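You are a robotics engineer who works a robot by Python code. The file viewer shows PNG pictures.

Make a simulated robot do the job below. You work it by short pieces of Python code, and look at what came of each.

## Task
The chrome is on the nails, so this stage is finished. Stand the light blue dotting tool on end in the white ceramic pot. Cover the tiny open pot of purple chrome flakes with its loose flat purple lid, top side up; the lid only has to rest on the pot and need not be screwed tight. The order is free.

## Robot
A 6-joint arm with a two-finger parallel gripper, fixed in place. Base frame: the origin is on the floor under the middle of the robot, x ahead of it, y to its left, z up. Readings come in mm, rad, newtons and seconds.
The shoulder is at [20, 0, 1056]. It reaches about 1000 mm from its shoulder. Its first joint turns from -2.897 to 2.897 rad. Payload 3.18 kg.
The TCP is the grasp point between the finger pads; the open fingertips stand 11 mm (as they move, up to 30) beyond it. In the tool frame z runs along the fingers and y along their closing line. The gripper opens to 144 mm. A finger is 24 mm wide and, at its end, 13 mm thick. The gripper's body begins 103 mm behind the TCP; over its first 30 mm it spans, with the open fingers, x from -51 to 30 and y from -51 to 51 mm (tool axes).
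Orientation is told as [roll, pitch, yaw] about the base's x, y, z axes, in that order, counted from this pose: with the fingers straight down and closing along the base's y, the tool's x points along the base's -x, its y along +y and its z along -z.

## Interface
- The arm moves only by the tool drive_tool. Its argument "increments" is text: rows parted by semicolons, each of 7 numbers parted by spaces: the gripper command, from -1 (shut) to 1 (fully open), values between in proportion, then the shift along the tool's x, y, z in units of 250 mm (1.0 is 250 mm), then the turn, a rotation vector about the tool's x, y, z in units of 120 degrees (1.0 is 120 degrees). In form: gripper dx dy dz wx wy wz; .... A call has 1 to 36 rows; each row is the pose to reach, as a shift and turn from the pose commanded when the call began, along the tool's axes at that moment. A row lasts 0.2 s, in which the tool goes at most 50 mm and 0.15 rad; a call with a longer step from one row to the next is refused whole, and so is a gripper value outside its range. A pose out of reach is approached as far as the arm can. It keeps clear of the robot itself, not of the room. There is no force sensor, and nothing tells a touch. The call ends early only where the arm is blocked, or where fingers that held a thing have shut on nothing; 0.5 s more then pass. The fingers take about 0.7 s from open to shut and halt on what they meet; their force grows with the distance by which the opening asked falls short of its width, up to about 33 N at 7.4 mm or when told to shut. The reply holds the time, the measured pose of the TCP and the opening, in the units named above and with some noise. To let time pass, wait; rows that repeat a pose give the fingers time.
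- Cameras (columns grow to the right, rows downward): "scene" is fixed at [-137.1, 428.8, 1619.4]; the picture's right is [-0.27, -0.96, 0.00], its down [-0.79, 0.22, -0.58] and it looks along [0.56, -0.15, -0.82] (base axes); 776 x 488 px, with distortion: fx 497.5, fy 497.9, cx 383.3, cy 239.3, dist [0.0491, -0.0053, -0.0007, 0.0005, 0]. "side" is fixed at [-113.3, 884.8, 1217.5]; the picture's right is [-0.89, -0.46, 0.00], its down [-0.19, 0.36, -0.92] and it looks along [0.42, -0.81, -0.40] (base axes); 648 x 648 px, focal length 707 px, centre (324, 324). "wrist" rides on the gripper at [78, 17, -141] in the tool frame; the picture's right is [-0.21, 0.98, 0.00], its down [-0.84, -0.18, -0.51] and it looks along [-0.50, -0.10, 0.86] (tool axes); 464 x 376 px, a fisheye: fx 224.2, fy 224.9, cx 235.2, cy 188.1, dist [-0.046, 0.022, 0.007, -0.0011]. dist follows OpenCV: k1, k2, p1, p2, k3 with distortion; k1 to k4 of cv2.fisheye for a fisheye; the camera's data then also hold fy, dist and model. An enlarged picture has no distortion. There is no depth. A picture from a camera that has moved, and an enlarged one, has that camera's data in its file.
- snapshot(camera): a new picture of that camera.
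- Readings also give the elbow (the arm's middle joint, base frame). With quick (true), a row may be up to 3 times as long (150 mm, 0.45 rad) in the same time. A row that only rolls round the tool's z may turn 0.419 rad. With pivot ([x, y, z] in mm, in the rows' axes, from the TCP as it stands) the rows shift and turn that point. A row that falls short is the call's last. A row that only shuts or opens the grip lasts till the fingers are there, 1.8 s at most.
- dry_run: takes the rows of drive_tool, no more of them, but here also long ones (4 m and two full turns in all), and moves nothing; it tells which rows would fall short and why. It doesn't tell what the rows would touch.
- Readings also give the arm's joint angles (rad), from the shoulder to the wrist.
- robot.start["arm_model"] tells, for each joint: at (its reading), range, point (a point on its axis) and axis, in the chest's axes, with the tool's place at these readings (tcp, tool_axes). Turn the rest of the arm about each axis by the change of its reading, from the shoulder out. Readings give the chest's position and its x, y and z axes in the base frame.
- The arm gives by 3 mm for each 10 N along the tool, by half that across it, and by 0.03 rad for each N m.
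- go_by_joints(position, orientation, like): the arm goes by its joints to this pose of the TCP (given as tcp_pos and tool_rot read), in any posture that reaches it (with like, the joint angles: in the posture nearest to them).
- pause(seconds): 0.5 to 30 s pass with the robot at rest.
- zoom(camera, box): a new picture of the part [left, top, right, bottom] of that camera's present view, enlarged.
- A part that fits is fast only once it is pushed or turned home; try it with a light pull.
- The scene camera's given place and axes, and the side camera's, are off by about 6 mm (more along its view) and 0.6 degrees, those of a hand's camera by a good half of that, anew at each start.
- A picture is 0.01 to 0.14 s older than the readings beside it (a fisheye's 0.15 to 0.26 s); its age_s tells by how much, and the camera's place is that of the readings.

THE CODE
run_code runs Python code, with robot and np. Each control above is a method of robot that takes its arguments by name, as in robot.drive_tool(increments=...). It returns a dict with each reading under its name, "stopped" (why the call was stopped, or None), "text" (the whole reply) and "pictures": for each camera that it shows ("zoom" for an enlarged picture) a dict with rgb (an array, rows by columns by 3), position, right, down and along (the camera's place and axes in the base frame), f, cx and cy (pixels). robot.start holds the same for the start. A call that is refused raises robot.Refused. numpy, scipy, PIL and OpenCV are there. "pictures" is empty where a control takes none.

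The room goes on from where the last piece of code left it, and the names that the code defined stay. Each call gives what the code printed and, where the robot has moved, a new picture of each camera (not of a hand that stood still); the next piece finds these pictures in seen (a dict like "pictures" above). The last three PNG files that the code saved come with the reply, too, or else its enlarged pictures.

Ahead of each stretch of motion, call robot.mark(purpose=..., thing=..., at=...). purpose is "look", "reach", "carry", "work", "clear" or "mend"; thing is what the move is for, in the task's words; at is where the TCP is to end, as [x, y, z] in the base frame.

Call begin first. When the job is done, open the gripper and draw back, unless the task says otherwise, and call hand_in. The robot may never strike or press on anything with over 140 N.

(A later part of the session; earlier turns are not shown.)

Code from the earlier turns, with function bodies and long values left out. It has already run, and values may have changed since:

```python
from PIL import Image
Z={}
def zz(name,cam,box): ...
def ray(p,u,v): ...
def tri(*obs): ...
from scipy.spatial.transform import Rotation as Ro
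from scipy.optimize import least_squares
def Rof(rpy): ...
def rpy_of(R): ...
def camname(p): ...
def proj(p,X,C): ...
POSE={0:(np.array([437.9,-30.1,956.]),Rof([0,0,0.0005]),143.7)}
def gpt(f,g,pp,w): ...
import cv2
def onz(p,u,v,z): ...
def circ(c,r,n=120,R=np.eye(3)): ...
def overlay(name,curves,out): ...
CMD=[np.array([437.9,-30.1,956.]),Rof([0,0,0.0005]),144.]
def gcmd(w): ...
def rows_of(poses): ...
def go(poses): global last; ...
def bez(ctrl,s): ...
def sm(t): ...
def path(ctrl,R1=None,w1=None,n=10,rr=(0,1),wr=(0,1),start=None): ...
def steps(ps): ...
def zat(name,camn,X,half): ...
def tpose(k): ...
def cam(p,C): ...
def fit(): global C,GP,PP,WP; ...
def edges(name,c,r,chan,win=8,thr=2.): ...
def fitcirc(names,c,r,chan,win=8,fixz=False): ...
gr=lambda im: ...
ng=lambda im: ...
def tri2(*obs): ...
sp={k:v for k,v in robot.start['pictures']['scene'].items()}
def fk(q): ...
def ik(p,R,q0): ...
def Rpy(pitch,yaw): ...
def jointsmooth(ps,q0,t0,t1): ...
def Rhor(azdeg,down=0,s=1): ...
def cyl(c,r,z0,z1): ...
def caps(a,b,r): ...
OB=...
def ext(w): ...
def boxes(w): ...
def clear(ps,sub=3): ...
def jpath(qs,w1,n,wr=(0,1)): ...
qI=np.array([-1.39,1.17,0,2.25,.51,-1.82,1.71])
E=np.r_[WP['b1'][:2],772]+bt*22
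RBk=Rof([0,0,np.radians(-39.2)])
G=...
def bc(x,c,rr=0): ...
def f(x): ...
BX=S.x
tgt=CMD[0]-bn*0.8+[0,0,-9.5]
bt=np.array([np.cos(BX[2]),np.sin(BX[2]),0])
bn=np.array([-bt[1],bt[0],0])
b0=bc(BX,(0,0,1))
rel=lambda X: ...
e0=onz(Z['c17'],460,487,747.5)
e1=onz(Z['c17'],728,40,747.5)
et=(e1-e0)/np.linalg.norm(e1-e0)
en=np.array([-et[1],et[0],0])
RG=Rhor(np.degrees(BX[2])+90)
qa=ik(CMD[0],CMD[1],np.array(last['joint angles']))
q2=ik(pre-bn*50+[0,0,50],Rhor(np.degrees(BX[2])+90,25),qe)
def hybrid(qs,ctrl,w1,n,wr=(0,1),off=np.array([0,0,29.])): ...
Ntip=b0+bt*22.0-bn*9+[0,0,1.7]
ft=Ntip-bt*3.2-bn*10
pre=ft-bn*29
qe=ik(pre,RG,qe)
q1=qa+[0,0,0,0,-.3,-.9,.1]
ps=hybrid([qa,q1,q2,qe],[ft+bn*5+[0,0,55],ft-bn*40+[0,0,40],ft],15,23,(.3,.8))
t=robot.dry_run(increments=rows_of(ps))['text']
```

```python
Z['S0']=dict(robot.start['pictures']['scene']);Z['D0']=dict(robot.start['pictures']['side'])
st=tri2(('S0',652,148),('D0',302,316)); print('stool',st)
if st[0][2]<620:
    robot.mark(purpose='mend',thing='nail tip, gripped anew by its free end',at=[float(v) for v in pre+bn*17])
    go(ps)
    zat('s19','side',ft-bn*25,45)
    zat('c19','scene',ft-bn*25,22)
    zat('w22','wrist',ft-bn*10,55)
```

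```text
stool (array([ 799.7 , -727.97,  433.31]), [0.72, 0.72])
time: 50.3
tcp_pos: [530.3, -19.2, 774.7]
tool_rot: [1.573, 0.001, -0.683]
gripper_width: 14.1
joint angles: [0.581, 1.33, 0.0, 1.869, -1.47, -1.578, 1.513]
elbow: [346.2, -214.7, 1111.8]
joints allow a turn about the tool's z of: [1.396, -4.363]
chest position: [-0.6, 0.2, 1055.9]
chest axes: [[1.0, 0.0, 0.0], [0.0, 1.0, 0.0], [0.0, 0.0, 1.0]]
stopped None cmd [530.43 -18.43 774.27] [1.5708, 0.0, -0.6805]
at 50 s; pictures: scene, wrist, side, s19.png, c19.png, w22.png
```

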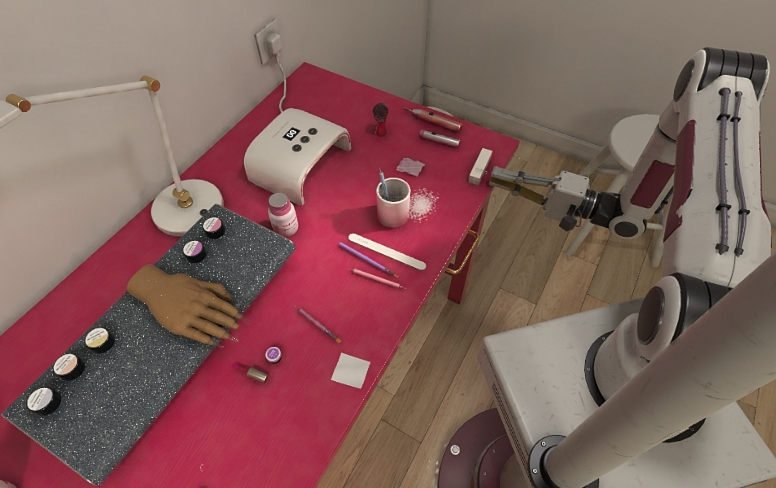

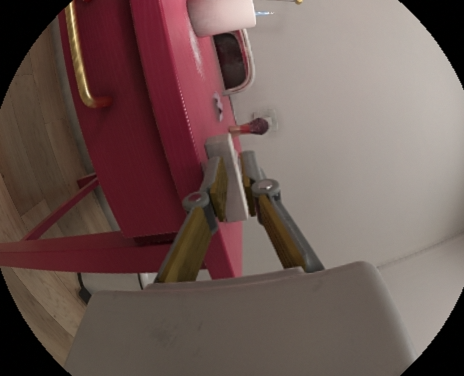

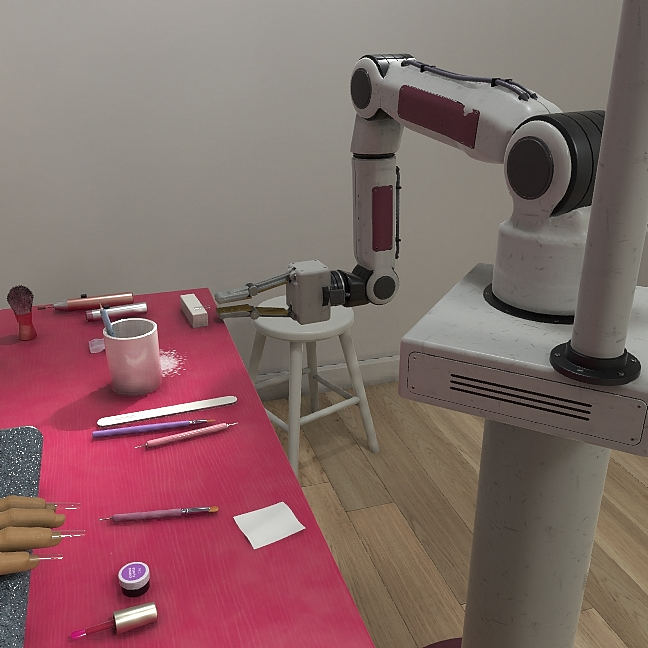

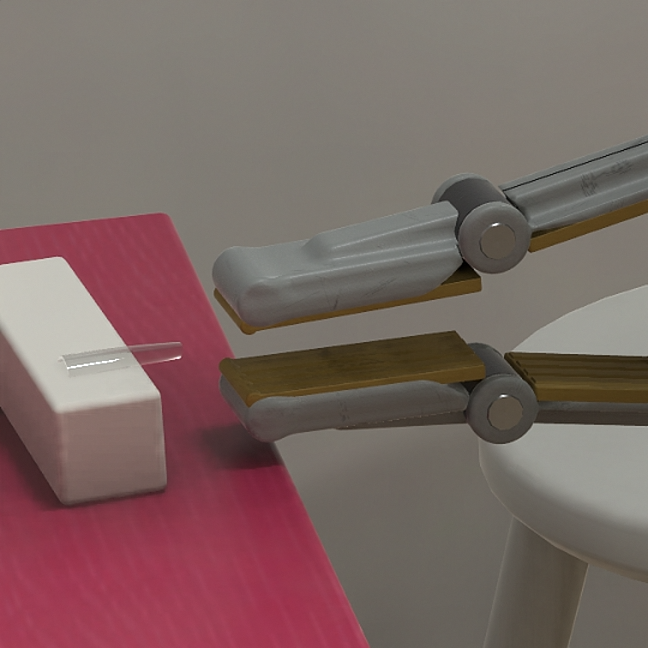

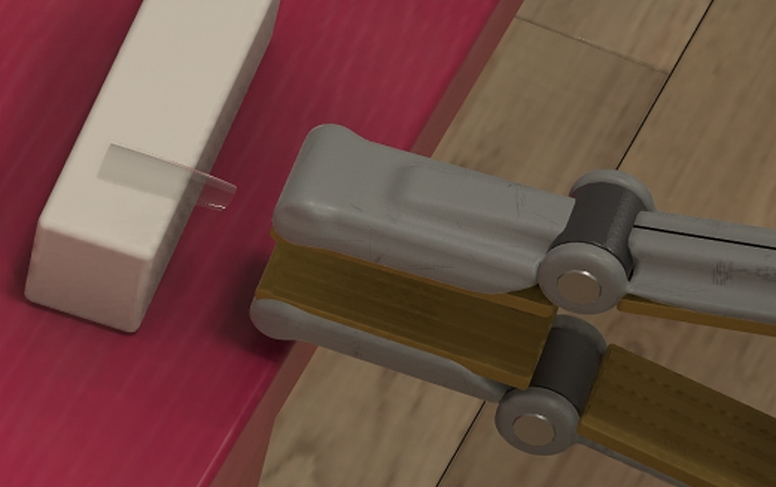

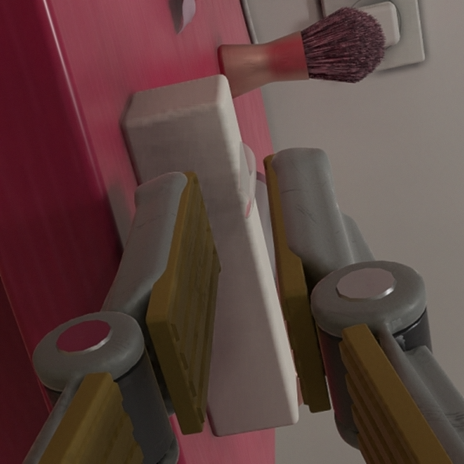

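```python
POSE[6]=(np.array([530.3,-18.9,774.5]),Rof([1.572,.001,-.682]),14.3); Z['w22']['pose']=6
G+=[(6,'h+','s19',497,240,1.5),(6,'h-','s19',504.5,412,1.5),(6,'h+','c19',579,286,1.5),(6,'h-','c19',533,429,1.5),(6,'h+','w22',365,282.5,1.5),(6,'h-','w22',83,335.5,1.5),
(6,'c--','s19',219,361,3),(6,'c+-','s19',248,397,3),(6,'c+-','c19',256,291,3),(6,'c+-','w22',195,172,3),(6,'c--','w22',221,268,3),(6,'c++','w22',263,158,3)]
fit()
S=least_squares(f,BX); BX=S.x; print(BX)
bt=np.array([np.cos(BX[2]),np.sin(BX[2]),0]);bn=np.array([-bt[1],bt[0],0]);b0=bc(BX,(0,0,1))
t,R=tpose(6); tip=t+R@[0,0,PP[6][6]]; print('tip',rel(tip))
print('base',[rel(onz(Z['c19'],a,b,b0[2]+.1)) for a,b in [(111,143),(97,179)]],'tip',[rel(onz(Z['c19'],a,b,b0[2]+.7)) for a,b in [(237,187),(223,210)]])
zat('w23','wrist',Ntip+bn*8,30); Z['w23']['pose']=6
zat('s20','side',Ntip,25)
```

```text
cost 65.02500789706582 
C [[ -1.68   5.06  11.52   1.1  -12.83  -2.77]
 [  1.5    4.61  -2.62   4.59  -2.21   0.32]
 [ -0.53  -0.41  -5.34  -5.25   6.86   2.25]] 
g [  20.99   49.3  -158.38 -116.29   13.41   14.25   60.87   12.  ] ring [ 78.71 883.05   0.3 ]
0 [-0.13  0.07 -0.26 -0.19 -0.23  0.56 10.13  0.71] [437.77 -30.03 955.74] [ 0.19 -0.23 -0.06]
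1 [ 0.89  0.06  0.85  0.43 -1.85 -2.9  29.59  0.51] [126.59 453.56 808.55] [  -1.44   -3.34 -348.6 ]
2 [ 0.21 -0.54  0.3   1.64 -0.45  0.22 29.92  0.27] [127.21 452.26 779.4 ] [  -2.64   -2.45 -351.72]
3 [ 0.1  -0.18  0.07  1.19 -1.9   0.68 28.46  0.5 ] [353.8  429.22 799.67] [  1.81  -0.9  700.81]
4 [-0.29  0.38  0.06 -1.69  1.61 -0.28 29.02  0.36] [203.01 534.38 798.06] [  -0.31   -1.39 1322.28]
5 [ 0.11 -0.09 -0.24  0.14 -0.12  0.25 28.46 -0.17] [566.31  19.61 811.86] [   3.86   -1.12 -680.25]
6 [-0.26  0.26 -0.49  0.54  0.51  0.18 27.92  0.4 ] [530.04 -18.64 774.01] [1571.46    1.18 -681.49]
lid [127.11 452.97 755.86] [0.33 0.33 0.68]
pot [257.23 536.25 761.2 ] [0.41 0.37 0.68]
cup [513.33 243.15 833.61] [0.87 0.72 0.89]
tipA [371.02 443.93 752.91] [0.41 0.36 0.61]
tipB [275.26 362.97 752.92] [0.33 0.33 0.6 ]
speck [349.47 450.47 748.64] [0.41 0.36 0.65]
p1 [232.68 418.58 751.34] [0.53 0.51 0.78]
p2 [203.06 371.11 748.87] [0.51 0.54 0.78]
p3 [160.53 398.86 750.04] [0.63 0.7  1.13]
p4 [190.06 446.52 749.09] [0.63 0.56 1.03]
b1 [546.99  30.68 772.23] [3.41 3.25 3.27]
b2 [561.25  49.82 773.2 ] [2.16 1.71 2.28]
b3 [633.39  -8.9  773.64] [2.78 2.15 2.65]
b4 [619.38 -28.43 772.96] [2.75 2.21 2.7 ]
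pl1 [-23.82 182.73 889.78] [0.43 0.85 0.98]
pl2 [-51.67 208.51 890.08] [0.42 0.82 0.98]
corner [143.35 199.33 881.81] [2.11 3.37 2.99]
d1 [275.19 520.34 748.56] [0.41 0.36 0.66]
d2 [269.98 518.03 748.56] [0.42 0.36 0.69]
d3 [264.25 515.29 748.54] [0.41 0.36 0.69]
d4 [307.34 513.45 748.55] [0.45 0.39 0.66]
brushtip [348.99 485.03 752.32] [0.41 0.36 0.66]
nbL [192.15 542.41 748.69] [0.37 0.37 0.68]
nbR [189.6  532.04 748.63] [0.37 0.37 0.69]
[(('brushtip', 'w12'), array([-0.3,  2.3]))]
[546.02  30.69  -0.68  94.    24.64 773.65 748.47]
tip [ 18.66 -20.47   0.37]
base [array([26.46, 18.66,  0.1 ]), array([15.59, 18.17,  0.1 ])] tip [array([24.39, -9.  ,  0.7 ]), array([17.08, -8.27,  0.7 ])]
at 50 s; pictures: w23.png, s20.png
```

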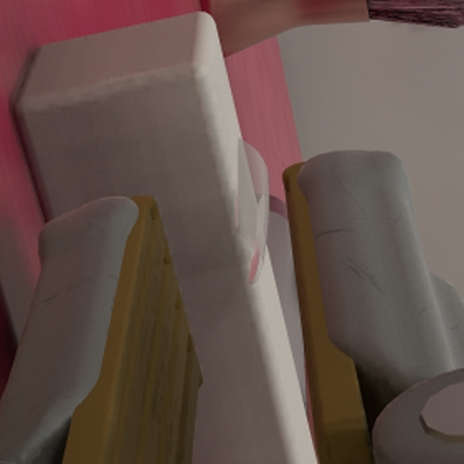

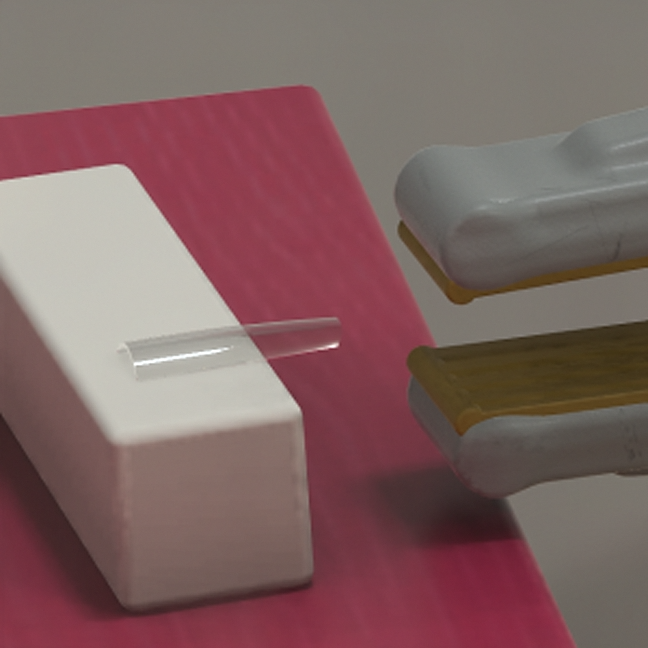

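```python
tgt=CMD[0]+bn*19.3-bt*0.95+[0,0,1.5]
go(path([tgt],n=5)+[(tgt,RG,15),(tgt+bn*.4,RG,7),(tgt+bn*.4,RG,0),(tgt+bn*.4,RG,0)])
zat('s21','side',Ntip,25)
zat('c21','scene',Ntip,15)
zat('w24','wrist',Ntip+bn*8,30)
```

```text
time: 52.9
tcp_pos: [539.6, -1.7, 776.8]
tool_rot: [1.573, 0.001, -0.683]
gripper_width: 2.7
joint angles: [0.534, 1.328, 0.0, 1.869, -1.421, -1.581, 1.515]
elbow: [356.9, -201.2, 1115.6]
joints allow a turn about the tool's z of: [1.396, -4.538]
chest position: [-0.6, 0.2, 1055.9]
chest axes: [[1.0, 0.0, 0.0], [0.0, 1.0, 0.0], [0.0, 0.0, 1.0]]
stopped None cmd [542.09  -2.52 775.77] [1.5708, 0.0, -0.6805]
at 53 s; pictures: scene, wrist, side, s21.png, c21.png, w24.png
```

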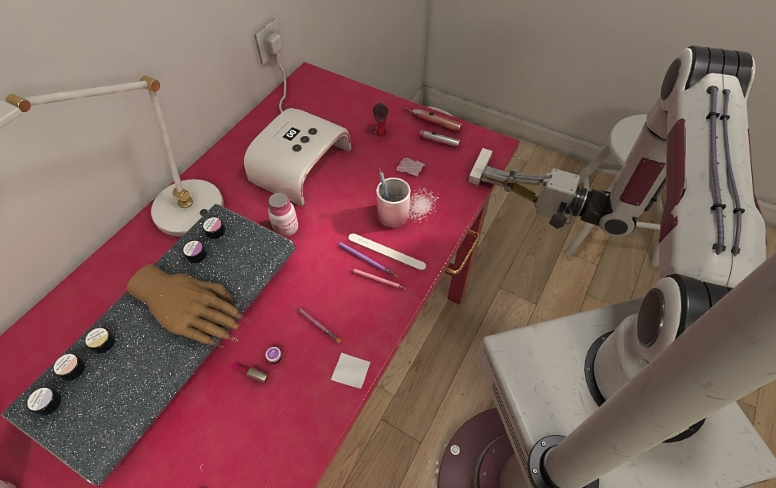

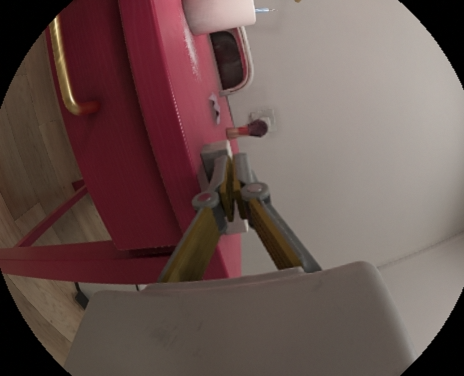

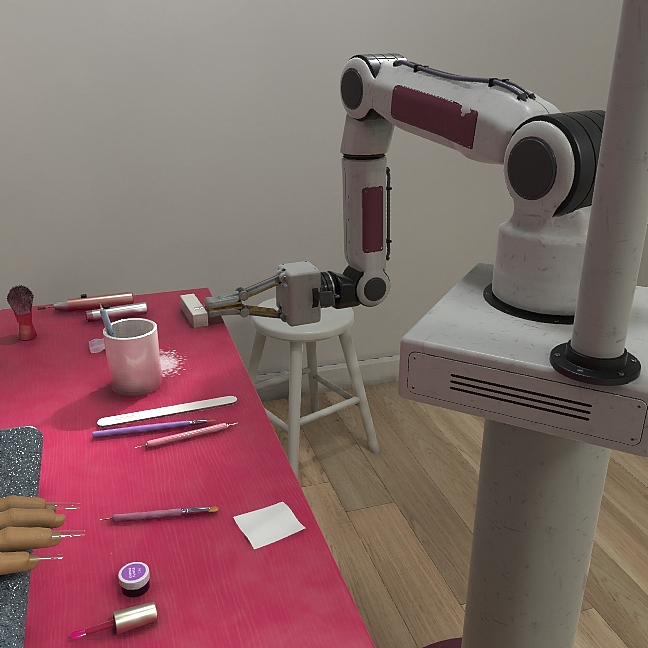

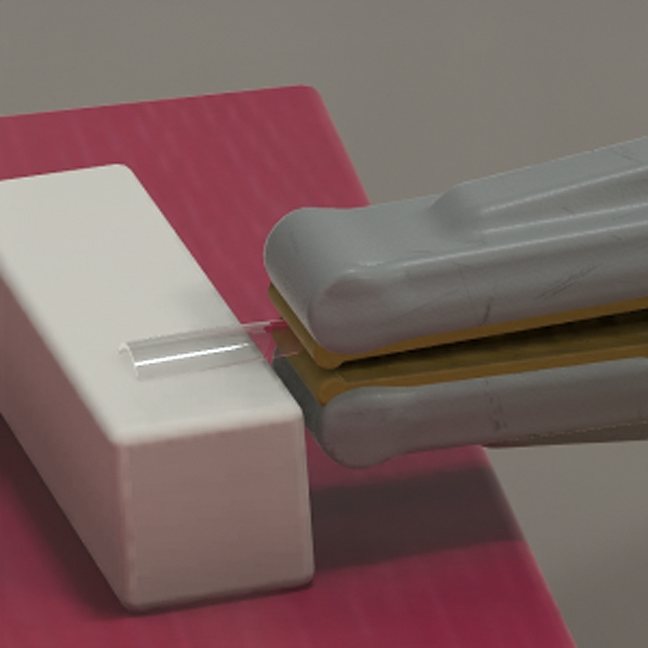

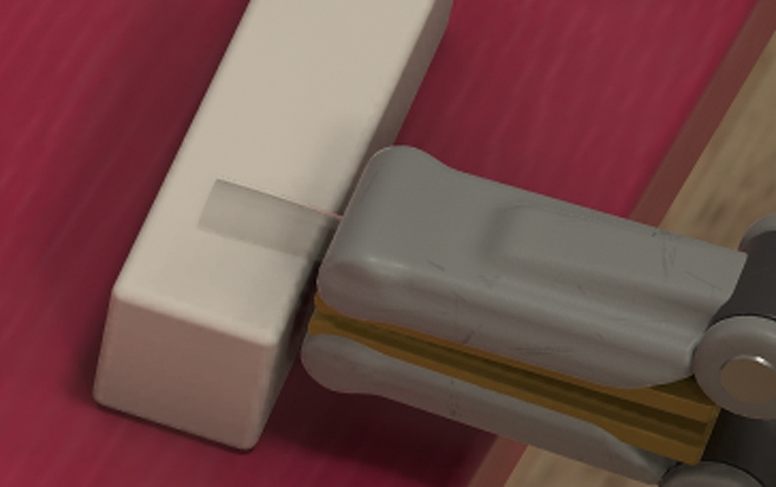

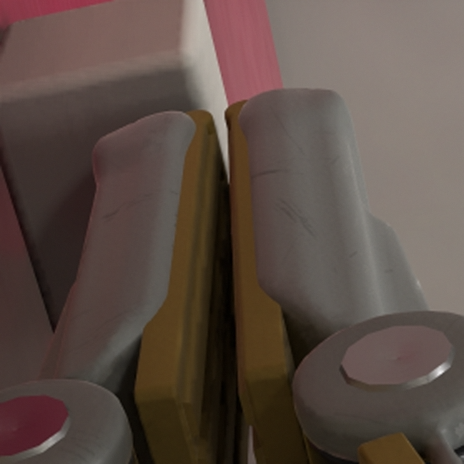

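```python
CUT=np.array([290.8,584.9,841.]); RI=Rhor(51.4); fd=RI[:,2]; fl=RI[:,0]
ftI=CUT-fd*39+fl*3.2+[0,0,3]; preI=ftI-fd*27.5
qa=ik(CMD[0],CMD[1],np.array(last['joint angles'])); qe=ik(preI,RI,qI)
q1=ik(CMD[0]-bn*15+[0,0,170],RG,qa); q3=ik(preI-fd*60+[0,0,90],RI,qe); qm=np.array([-.45,.55,0,2.35,-.55,-1.3,1.55])
ps=jpath([qa,q1,qm,q3,qe],0,30); ps[-1]=(preI,RI,0); steps(ps); clear(ps)
q=qa
for p,R,w in ps[::2]:
    q=ik(p,R,q); print(p+R[:,2]*49,R[:,2],fk(q)[2][5])
t=robot.dry_run(increments=rows_of(ps))['text']; print(t)
zat('n7','scene',CUT-fd*8,15); zat('n8','side',CUT-fd*8,25)
```

```text
max step 56.52968719252174 0.022349086180867953
clearance {'cup': (74.0, 12), 'rod': (39.7, 14), 'pot': (50.7, 30), 'cap': (57.6, 30), 'rest': (52.5, 30), 'block': (0.0, 1), 'index': (14.8, 30), 'ring': (15.1, 30), 'little': (39.0, 30), 'mid': (27.6, 30), 'table': (15.0, 1)}
[573.21  35.19 778.08] [0.63 0.78 0.  ] [ 375.04 -209.66  778.01]
[575.83  34.28 795.03] [ 0.63  0.78 -0.  ] [ 377.82 -210.71  795.16]
[582.35  41.03 824.23] [ 0.63  0.78 -0.01] [ 385.02 -204.5   825.85]
[593.6   67.23 860.28] [ 0.62  0.78 -0.01] [ 397.66 -179.38  864.61]
[605.74 122.27 898.2 ] [ 0.62  0.79 -0.02] [ 411.81 -125.89  904.26]
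[607.62 207.29 932.57] [ 0.61  0.79 -0.02] [416.05 -42.72 937.3 ]
[585.6  310.59 956.55] [ 0.6   0.8  -0.01] [396.12  58.96 958.19]
[534.43 410.3  963.91] [ 0.6  0.8 -0. ] [345.75 158.06 964.79]
[463.35 486.07 954.17] [ 0.6   0.8  -0.01] [273.62 234.65 958.25]
[390.54 530.69 934.01] [ 0.61  0.79 -0.02] [198.46 281.15 941.71]
[331.9  551.22 911.33] [ 0.62  0.79 -0.02] [137.48 303.5  919.08]
[294.56 559.88 889.71] [ 0.62  0.78 -0.02] [ 98.75 313.18 894.44]
[277.61 565.17 870.08] [ 0.62  0.78 -0.01] [ 81.27 318.84 871.79]
[274.71 569.75 854.29] [ 0.62  0.78 -0.  ] [ 78.22 323.54 854.56]
[276.88 572.79 845.22] [ 0.62  0.78 -0.  ] [ 80.38 326.59 845.18]
every row is in reach
at 53 s; pictures: scene, wrist, side, n7.png, n8.png
```

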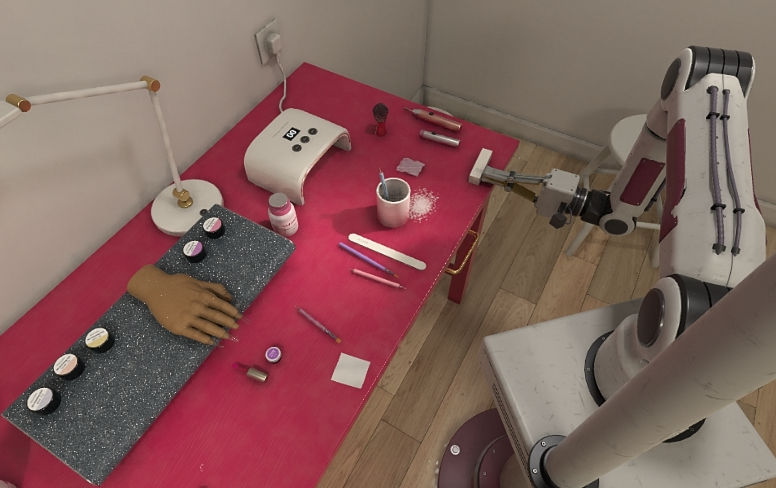

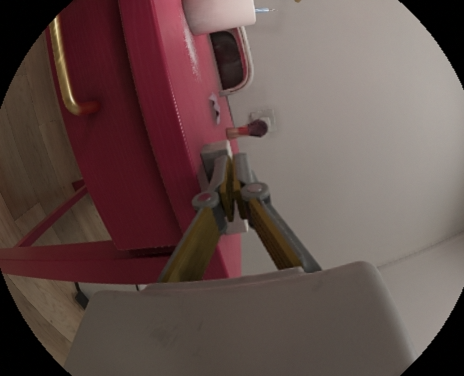

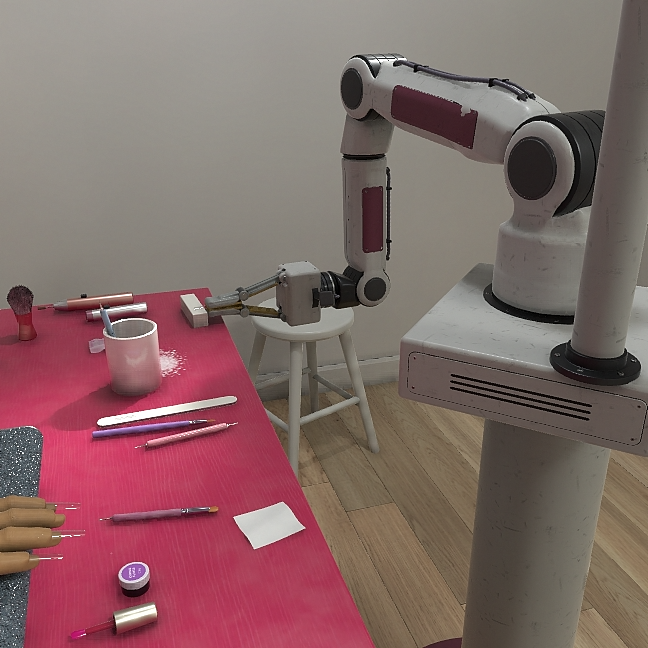

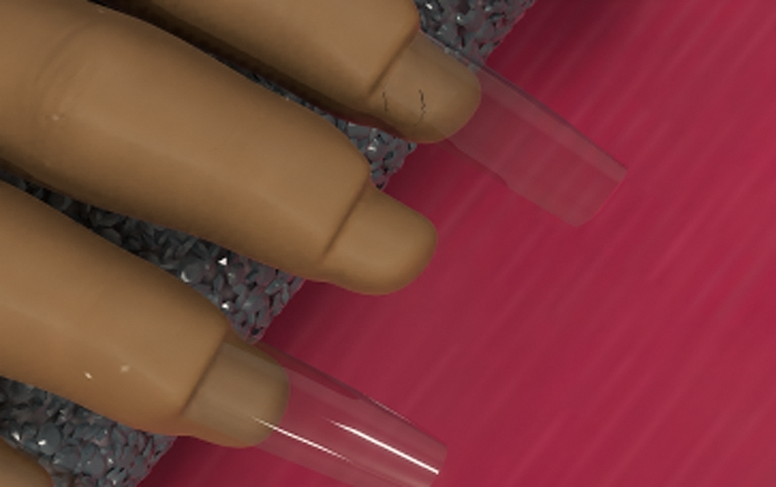

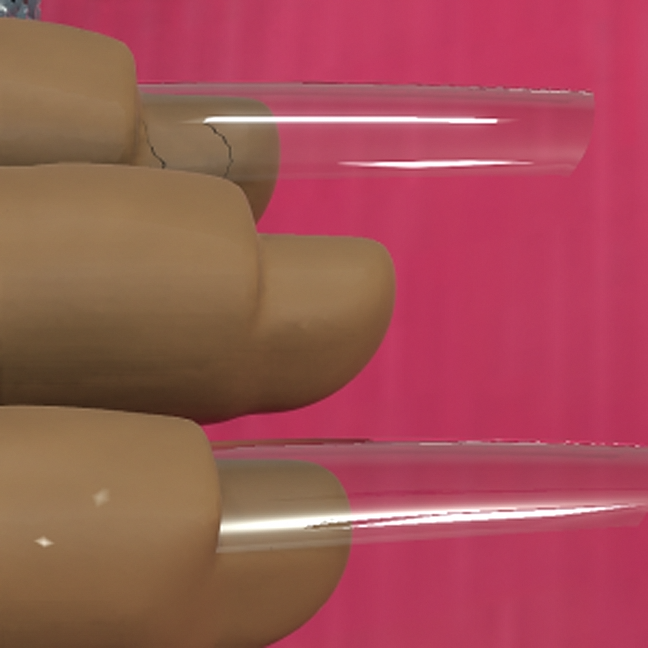

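```python
Z['a2']=robot.zoom(camera='scene',box=[220,240,440,440])['pictures']['zoom']
Z['b2']=robot.zoom(camera='side',box=[60,400,340,648])['pictures']['zoom']
def crop(n,x0,y0,x1,y1,s): return cv2.resize(Z[n]['rgb'][y0:y1,x0:x1],None,fx=s,fy=s,interpolation=cv2.INTER_CUBIC)
Image.fromarray(crop('a',80,170,210,290,7)).save('o1.png')
Image.fromarray(crop('a2',80,170,210,290,7)).save('o2.png')
Image.fromarray(np.hstack([crop('b',0,300,85,420,7),crop('b2',0,300,85,420,7)])).save('o3.png')
```

```text
at 53 s; pictures: o1.png, o2.png, o3.png
```

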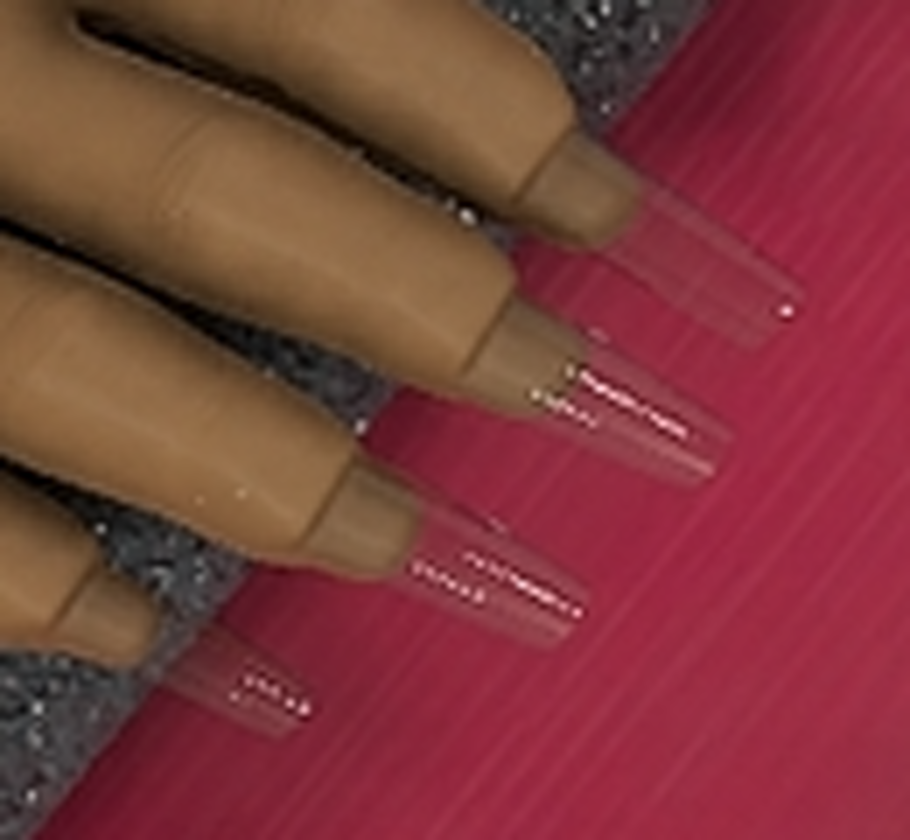

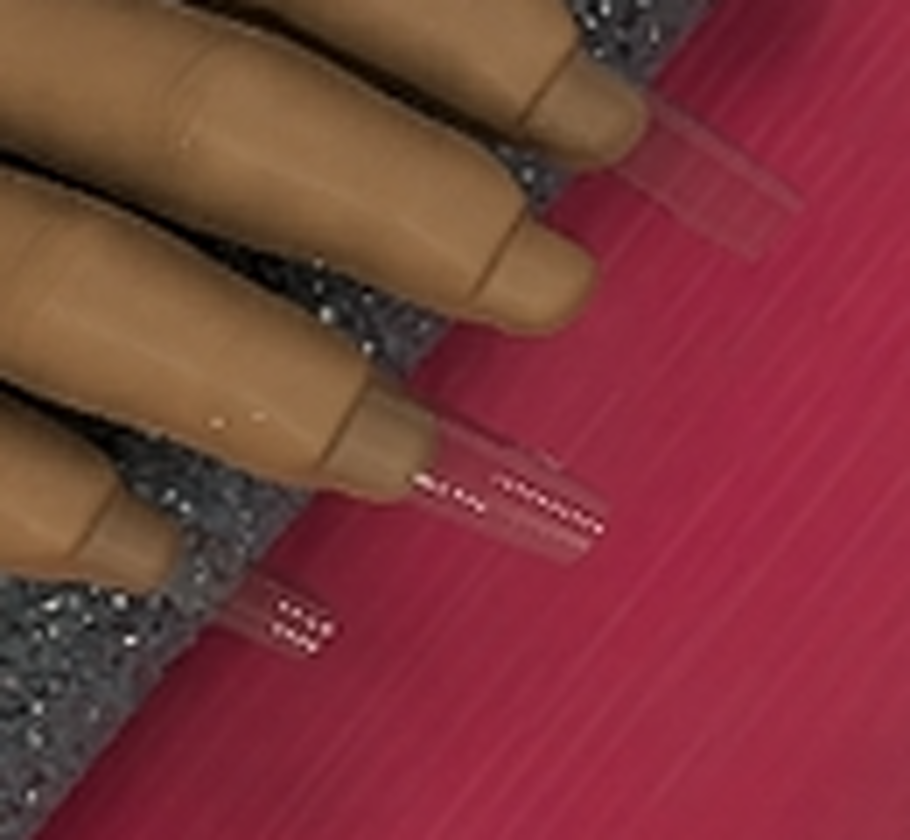

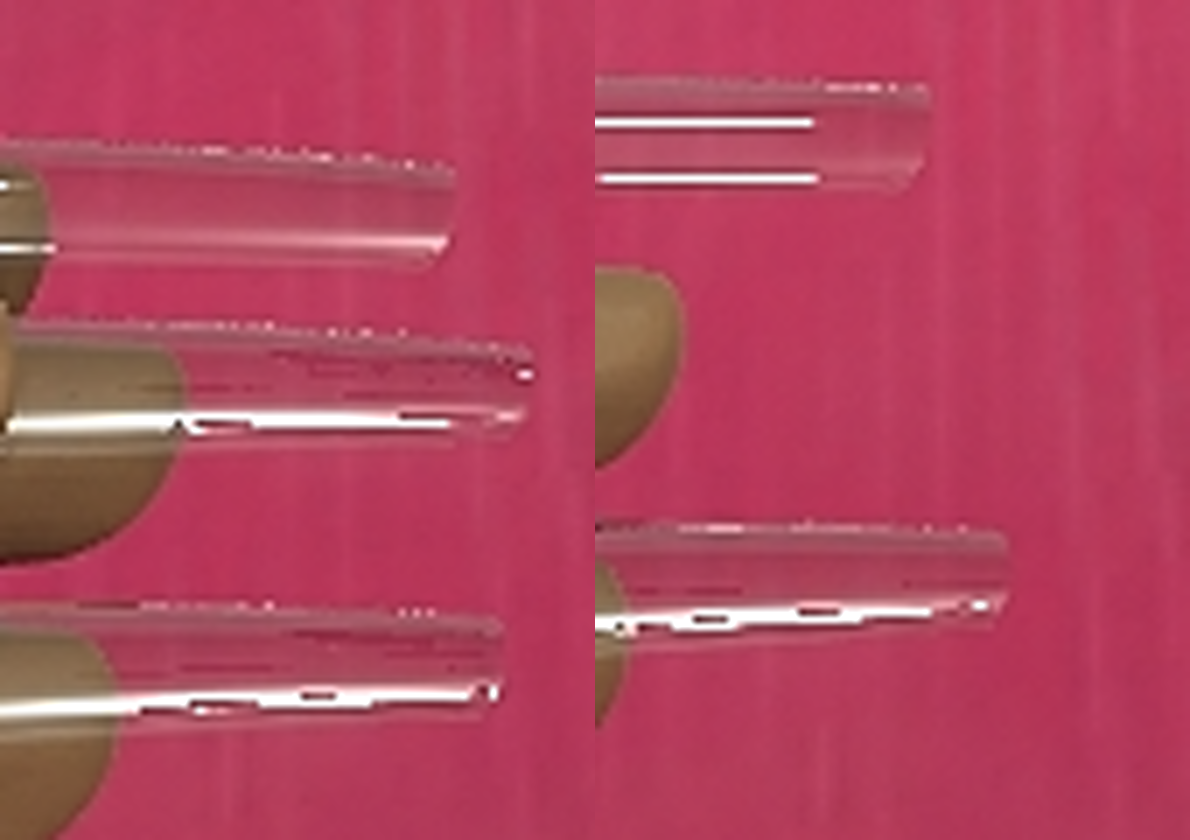

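```python
ca=lambda n,x,y:(n,80+x/7,170+y/7); cb=lambda n,x,y:(n,x/7,300+y/7)
old={'i':tri2(ca('a',762,348),cb('b',435,263)),'m':tri2(ca('a',703,488),cb('b',515,433)),'r':tri2(ca('a',557,651),cb('b',487,712)),'mb':tri2(ca('a',465,378),cb('b',5,457))}
new={'i':tri2(ca('a2',760,260),cb('b2',310,188)),'r':tri2(ca('a2',578,563),cb('b2',400,618))}
print(old,new,sep='\n')
def ortho(n,z,x0=240,y0=550,s=4,N=440):
    g=np.stack(np.meshgrid(x0+np.arange(N)/s,y0+np.arange(N)/s),-1); X=np.concatenate([g,np.full((N,N,1),z)],-1); q=proj(Z[n],X,C).astype('float32')-.5
    return cv2.remap(Z[n]['rgb'],q[...,0],q[...,1],cv2.INTER_CUBIC)
oa,ob=ortho('a',842),ortho('a2',842)
def skin(im):
    im=im.astype('float32'); m=cv2.GaussianBlur(((im[...,1]>im[...,2]*1.2)&(im[...,0]>60)).astype('float32'),(0,0),1); return m*im[...,1]
Wm=np.array([[1,0,32],[0,1,-12]],'float32'); mask=np.zeros((440,440),'uint8'); mask[10:380,10:430]=1
for gs in (31,11,5): cc,Wm=cv2.findTransformECC(skin(oa),skin(ob),Wm,cv2.MOTION_EUCLIDEAN,(3,200,1e-7),mask,gs)
print(cc,Wm,np.degrees(np.arctan2(Wm[1,0],Wm[0,0])))
def mv(X): return np.r_[(Wm@np.r_[(X[:2]-[240,550])*4,1])/4+[240,550],X[2]]
for k in old: print(k,mv(old[k][0]))
mtL=mv(old['m'][0]); mbL=mv(old['mb'][0]); mtR=mv(onz(Z['a'],*ca('a',735,436)[1:],mtL[2])); mbR=mv(onz(Z['a'],*ca('a',520,290)[1:],mbL[2]))
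print(mtL,mtR,mbL,mbR); d=(mbL+mbR-mtL-mtR)/2; print(d,np.linalg.norm(d),np.degrees(np.arctan2(d[1],d[0])), np.linalg.norm(mbL-mbR),np.linalg.norm(mtL-mtR))
print('ring base L',tri2(('n7',184,424),('n8',219,553)),'tip L',tri2(('n5',402,393),('n8',640,526)),'idx L',tri2(('n7',583,227),('n8',572,175)))
```

```text
{'i': (array([275.36, 560.57, 839.81]), [0.12, 0.12]), 'm': (array([262.61, 567.89, 839.09]), [0.33, 0.33]), 'r': (array([249.6 , 583.25, 838.42]), [0.26, 0.26]), 'mb': (array([275.78, 587.41, 846.97]), [0.01, 0.01])}
{'i': (array([284.62, 559.69, 840.48]), [0.21, 0.21]), 'r': (array([258.06, 580.39, 838.68]), [0.26, 0.26])}
0.99705609898319 [[  1.    -0.03  37.33]
 [  0.03   1.   -11.99]] 1.59795
i [284.38 558.56 839.81]
m [271.44 565.52 839.09]
r [258.01 580.5  838.42]
mb [284.06 585.4  846.97]
[271.44 565.52 839.09] [275.86 561.92 839.09] [284.06 585.4  846.97] [292.21 579.63 846.97]
[14.49 18.8   7.88] 25.003264297501136 52.37742178941678 9.986701386121128 5.7073099153683335
ring base L (array([269.16, 601.59, 847.35]), [0.37, 0.37]) tip L (array([258.32, 580.64, 838.  ]), [0.2, 0.2]) idx L (array([284.39, 559.96, 840.51]), [0.15, 0.15])
at 53 s; pictures: none, as the robot has not moved
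```

```python
Mt=(mtL+mtR)/2; Mb=(mbL+mbR)/2; ax=(Mb-Mt)/np.linalg.norm(Mb-Mt)
ftH=Mt+ax*6.7+[0,0,1.3]
for th in (0,6,8,10,11,12,13):
  for back in (0,18):
    R=Rhor(52.4,-th); p=ftH-ax*back-R[:,2]*27+R[:,0]*3.2; q=ik(p,R,qI)
    s=np.sin(np.radians(th));c=np.cos(np.radians(th))
    txt=robot.dry_run(increments=rows_of(ps[:-3]+[(p+[0,0,30],R,0),(p,R,0)]))['text']
    print(th,back,q,fk(q)[2][5],'body low',round(p[2]-160*s-42*c-8,1),txt[:140])
```

```text
0 0 [-1.35  1.16  0.    2.18  0.44 -1.75  1.65] [ 96.25 338.55 842.45] body low 792.5 every row is in reach
0 18 [-1.37  1.18  0.    2.22  0.47 -1.8   1.68] [ 85.82 325.02 836.78] body low 786.8 every row is in reach
6 0 [-1.35  1.24 -0.    2.12  0.45 -1.87  1.67] [ 97.23 339.82 811.82] body low 773.2 every row is in reach
6 18 [-1.37  1.26 -0.    2.15  0.48 -1.92  1.7 ] [ 86.8  326.29 806.15] body low 767.5 every row is in reach
8 0 [-1.35  1.26  0.    2.1   0.45 -1.91  1.67] [ 97.99 340.81 801.67] body low 766.9 every row is in reach
8 18 [-1.37  1.28  0.    2.13  0.49 -1.95  1.7 ] [ 87.56 327.28 796.  ] body low 761.2 every row is in reach
10 0 [-1.34  1.29 -0.    2.08  0.46 -1.95  1.67] [ 98.97 342.08 791.57] body low 760.7 every row is in reach
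10 18 [-1.37  1.31 -0.    2.11  0.49 -1.99  1.7 ] [ 88.54 328.55 785.9 ] body low 755.0 every row is in reach
11 0 [-1.34  1.3   0.    2.06  0.46 -1.97  1.67] [ 99.54 342.82 786.54] body low 757.6 every row is in reach
11 18 [-1.36  1.32  0.    2.09  0.49 -2.01  1.7 ] [ 89.11 329.29 780.87] body low 751.9 every row is in reach
12 0 [-1.34  1.32  0.    2.05  0.46 -1.98  1.67] [100.16 343.63 781.53] body low 754.5 every row is in reach
12 18 [-1.36  1.34  0.    2.08  0.49 -2.03  1.7 ] [ 89.73 330.1  775.86] body low 748.9 every row is in reach
13 0 [-1.34  1.33  0.    2.04  0.46 -2.    1.67] [100.84 344.51 776.54] body low 751.5 every row is in reach
13 18 [-1.36  1.35 -0.    2.07  0.49 -2.04  1.7 ] [ 90.41 330.98 770.87] body low 745.8 would fall short: row 29 (row 29: joint 5 at its end (1 is at the shoulder); short by 30.0 mm and 0.017 rad; no clear posture reaches the la
at 53 s; pictures: scene, wrist, side
```

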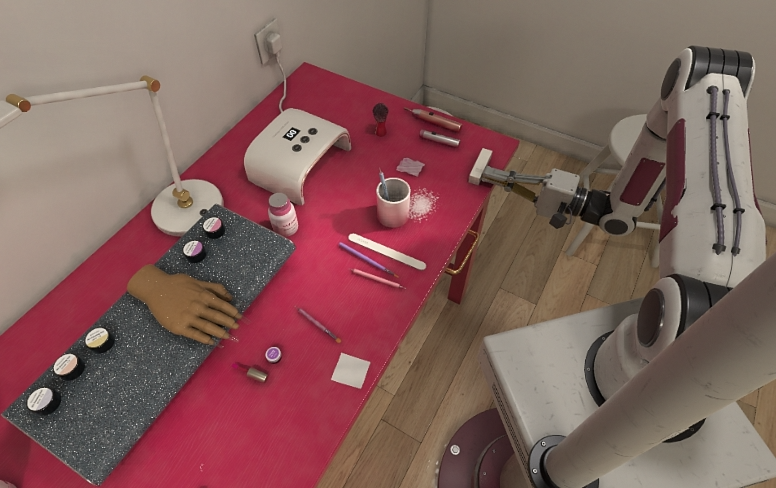

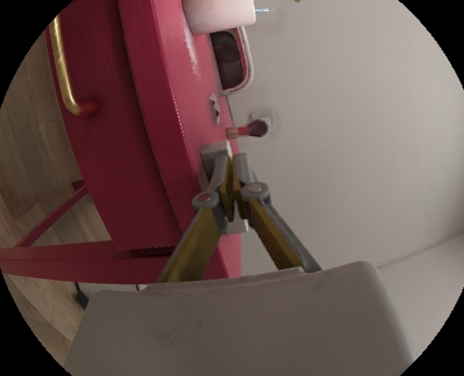

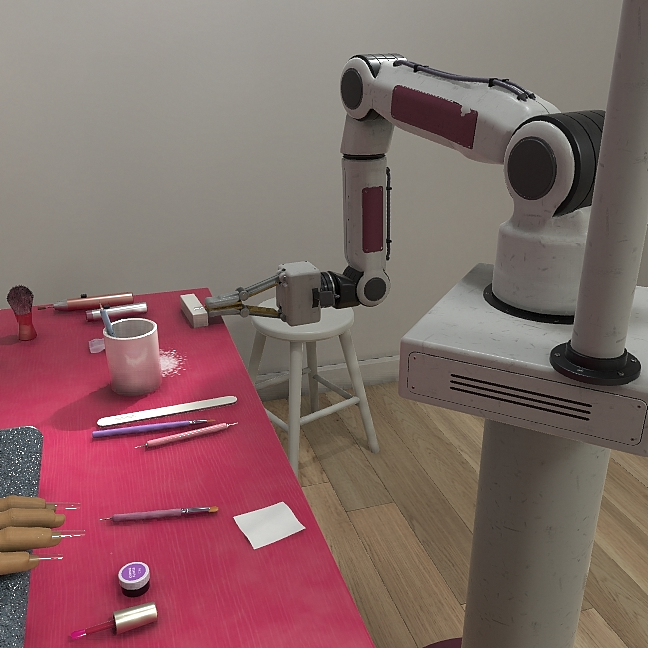

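```python
OB['table']=np.array([e1+[0,0,1]-et*a+en*b-[0,0,c] for a in range(0,900,8) for b,c in [(0,0),(0,20)]+[(k,0) for k in (8,16,24,32,40,50,60,80,120,160,200)]])
OB['paper']=np.array([WP[k] for k in ('p1','p2','p3','p4')])
for nm,t in {'index':[286.7,557.3,840.5],'ring':[260.7,578.7,838.],'little':[257.3,605.3,836.8]}.items():
    t=np.array(t); OB[nm]=np.concatenate([caps(t,t+ax*17,3.6),caps(t+ax*17-[0,0,4],t+ax*110,10)])
OB['mid']=caps(Mt+ax*16-[0,0,4],Mt+ax*110,10)
RI=Rhor(52.4,-11); fd=np.r_[ax[:2],0]/np.linalg.norm(ax[:2]); fl=RI[:,0]
NR=np.array([-3.2,-1.5,47.3])   # nail root in the tool frame
root=Mb-fd*16+[0,0,2]; preI=root-RI@NR
qe=ik(preI,RI,qI); q1=ik(CMD[0]-bn*25+[0,0,180],RG,qa); q3=ik(preI-fd*60+[0,0,90],Rhor(52.4,-4),qe)
ps=jpath([qa,q1,qm,q3,qe],0,36); ps[-1]=(preI,RI,0); steps(ps); clear(ps)
print([rel(p+R[:,2]*27).round(1) for p,R,w in ps[:6]])
t=robot.dry_run(increments=rows_of(ps))['text']; print(t)
```

```text
max step 46.91858429469086 0.021968802803102733
clearance {'cup': (76.2, 19), 'rod': (41.9, 17), 'pot': (37.0, 36), 'cap': (45.5, 36), 'rest': (51.3, 36), 'block': (0.0, 1), 'index': (13.2, 36), 'ring': (13.6, 36), 'little': (37.6, 36), 'mid': (23.6, 36), 'table': (1.9, 36), 'paper': (4.0, 36)}
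[array([18.2, -1.4,  3.8]), array([19.2, -1.8,  8.8]), array([20.6, -1.8, 16.7]), array([21.9, -0.9, 27.1]), array([22.8,  1.6, 39.5]), array([22.7,  6.6, 53.5])]
every row is in reach
at 53 s; pictures: scene, wrist, side
```

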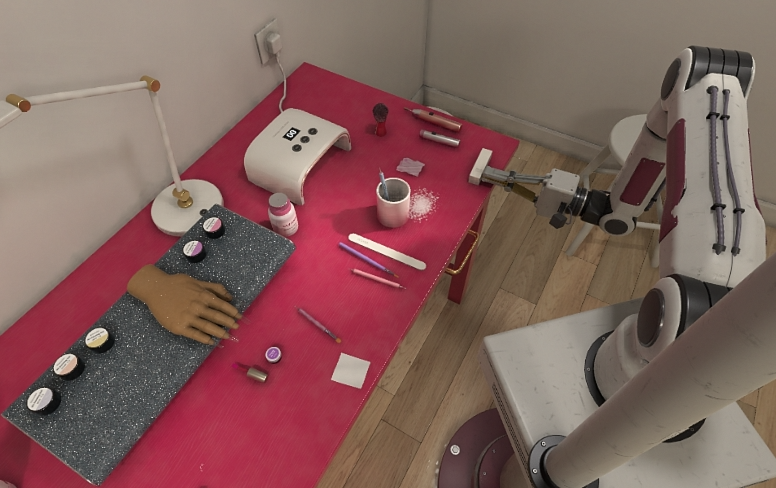

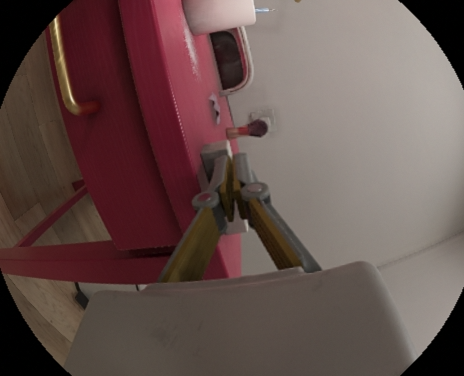

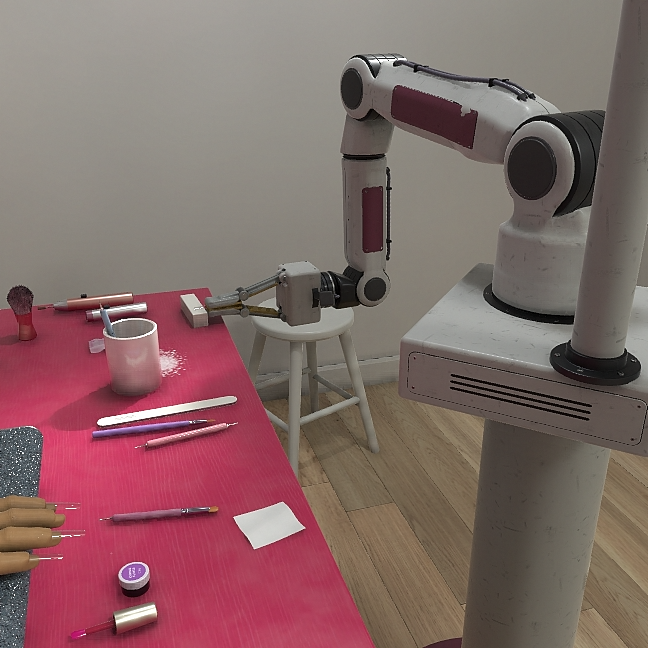

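```python
robot.mark(purpose='mend',thing='nail tip back onto the middle finger of the practice hand',at=[float(v) for v in Mb-RI@NR])
go(ps)
zat('s22','side',root,36)
zat('c22','scene',root,18)
zat('w25','wrist',root,40)
```

```text
time: 60.6
tcp_pos: [246.5, 534.6, 841.6]
tool_rot: [1.76, 0.002, -0.66]
gripper_width: 2.7
joint angles: [-1.37, 1.295, 0.0, 2.121, 0.499, -2.002, 1.703]
elbow: [97.6, 382.5, 1125.0]
joints allow a turn about the tool's z of: [1.222, -4.712]
chest position: [-0.6, 0.2, 1055.9]
chest axes: [[1.0, 0.0, 0.0], [0.0, 1.0, 0.0], [0.0, 0.0, 1.0]]
stopped None cmd [247.33 534.78 841.42] [1.7628, 0.0, -0.6562]
at 61 s; pictures: scene, wrist, side, s22.png, c22.png, w25.png
```

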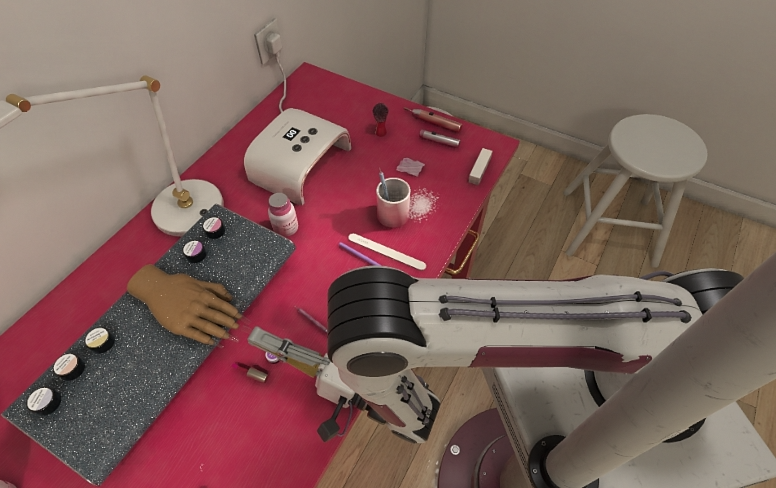

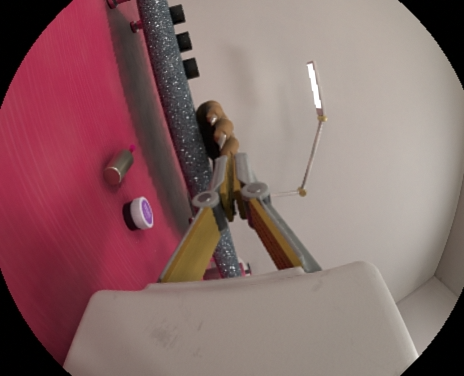

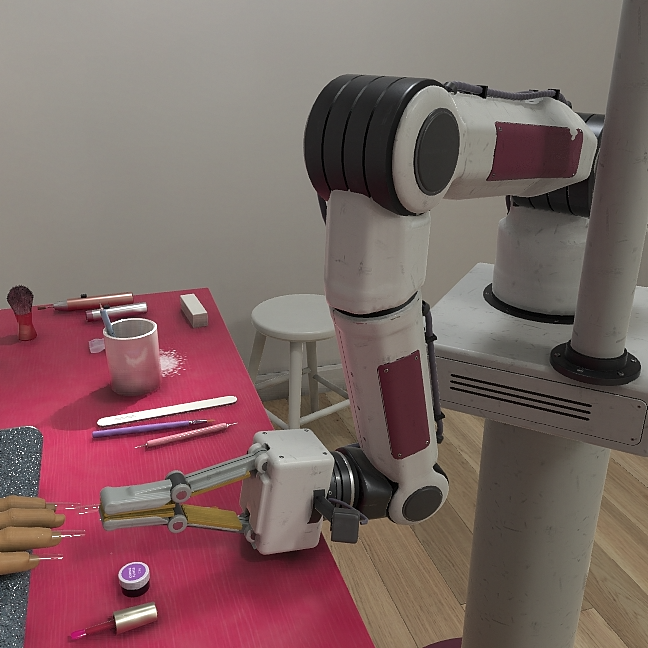

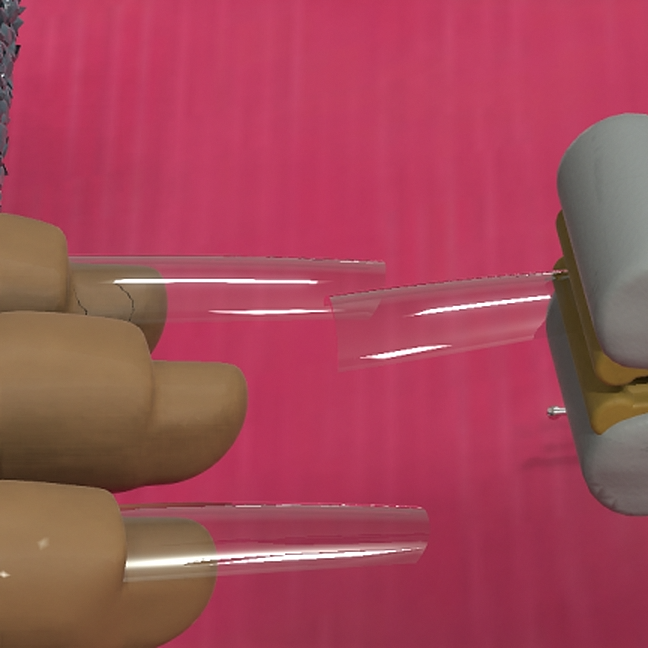

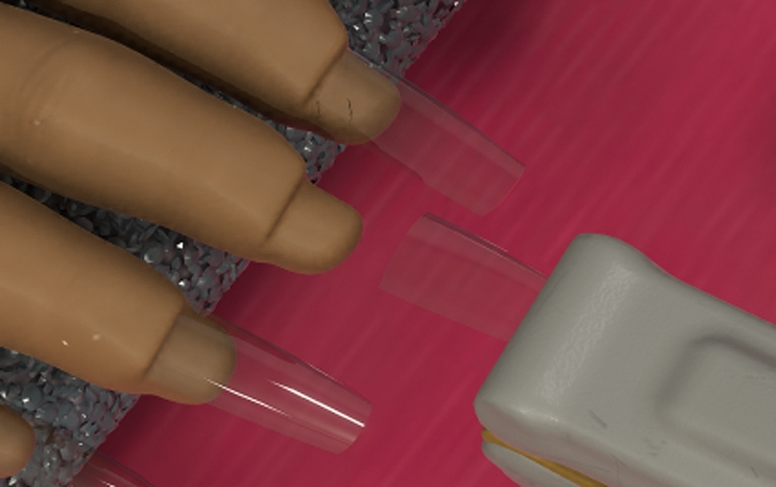

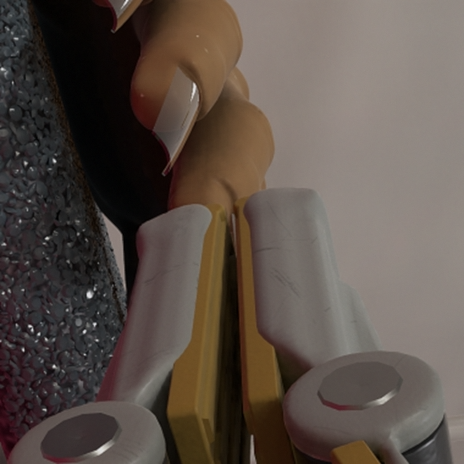

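```python
nn=np.cross(ax,fl); HF=np.array([fl,nn,ax]); hr=lambda X:(HF@(X-Mb)).round(2)
rL=tri2(('s22',339,371),('c22',380,289)); rR=tri2(('s22',326,299),('c22',427,212)); print(rL,rR,hr(rL[0]),hr(rR[0]),np.linalg.norm(rL[0]-rR[0]))
pu=tri2(('s22',600,376),('c22',482,428)); pl=tri2(('s22',587,397),('c22',481,438)); print('pads',hr(pu[0]),pu[1],hr(pl[0]),pl[1])
print('index in',hr(tri2(('s22',372,317),('c22',485,216))[0]),'ring out',hr(tri2(('s22',418,563),('c22',346,453))[0]))
def onplane(n,a,b,h):
    o,_=cam(Z[n],C); d=onz(Z[n],a,b,800)-o; return o+d*(h-nn@(o-Mb))/(nn@d)
print('ring in',hr(onplane('c22',372,405,-1.5)),'index out',hr(onplane('c22',525,170,0.3)))
print('cuticle',hr(onplane('c22',306,176,1)),hr(onplane('c22',263,248,0)),'bed end',hr(onplane('c22',357,245,0)),'bed side',hr(onplane('c22',340,197,-2)),hr(onplane('c22',295,271,-3)))
print('TCP-based pad centre',hr(CMD[0]+RI[:,2]*27),'root in tool',RI.T@((rL[0]+rR[0])/2-CMD[0]))
def online(n,a,b,lat):
    o,_=cam(Z[n],C); d=onz(Z[n],a,b,800)-o; return o+d*(lat-fl@(o-Mb))/(fl@d)
print('left edge near grip',hr(online('s22',533,338,hr(rL[0])[0]-1.0)),hr(onplane('c22',510,338,9)))
print('bed silhouette',hr(online('s22',158,361,-2.5)),hr(online('s22',228,363,-2.5)),'cuticle',hr(online('s22',153,390,1)),'end',hr(online('s22',246,395,0)))
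print('old top sil',[hr(mv(online('b',x/7,300+y/7,-2.5+8.2))) for x,y in [(20,320),(200,322),(350,330),(525,345)]])
print('now top sil',[hr(online('s22',x,y,-2.5)) for x,y in [(335,295),(440,281),(550,271)]])
```

```text
(array([274.16, 572.65, 847.42]), [0.08, 0.08]) (array([282.83, 565.88, 847.6 ]), [0.09, 0.09]) [  5.05   5.58 -15.37] [ -5.95   5.77 -15.38] 11.000012578353337
pads [ 16.01  12.4  -35.47] [0.31, 0.31] [ 16.25  10.12 -35.26] [0.87, 0.87]
index in [-10.42   0.8  -21.03] ring out [ 22.48  -2.28 -21.52]
ring in [ 16.14  -1.5  -21.35] index out [-18.07   0.3  -22.18]
cuticle [-4.32  1.    0.38] [5.77 0.   0.16] bed end [ 0.02 -0.   -9.43] bed side [-4.86 -2.   -4.17] [ 5.6  -3.   -4.29]
TCP-based pad centre [  3.21  11.03 -34.5 ] root in tool [-3.65 -2.86 46.65]
left edge near grip [  4.05   8.38 -31.9 ] [  3.94   9.   -32.55]
bed silhouette [-2.5   1.53 -1.32] [-2.5   1.31 -7.37] cuticle [ 1.    0.91 -0.67] end [-0.   -0.35 -8.96]
old top sil [array([-2.13,  2.94, -0.9 ]), array([-2.36,  2.78, -9.47]), array([ -2.55,   2.28, -16.77]), array([ -2.77,   1.35, -25.49])]
now top sil [array([ -2.5 ,   8.47, -15.32]), array([ -2.5 ,   9.99, -24.26]), array([ -2.5 ,  11.1 , -33.86])]
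at 61 s; pictures: none, as the robot has not moved
```

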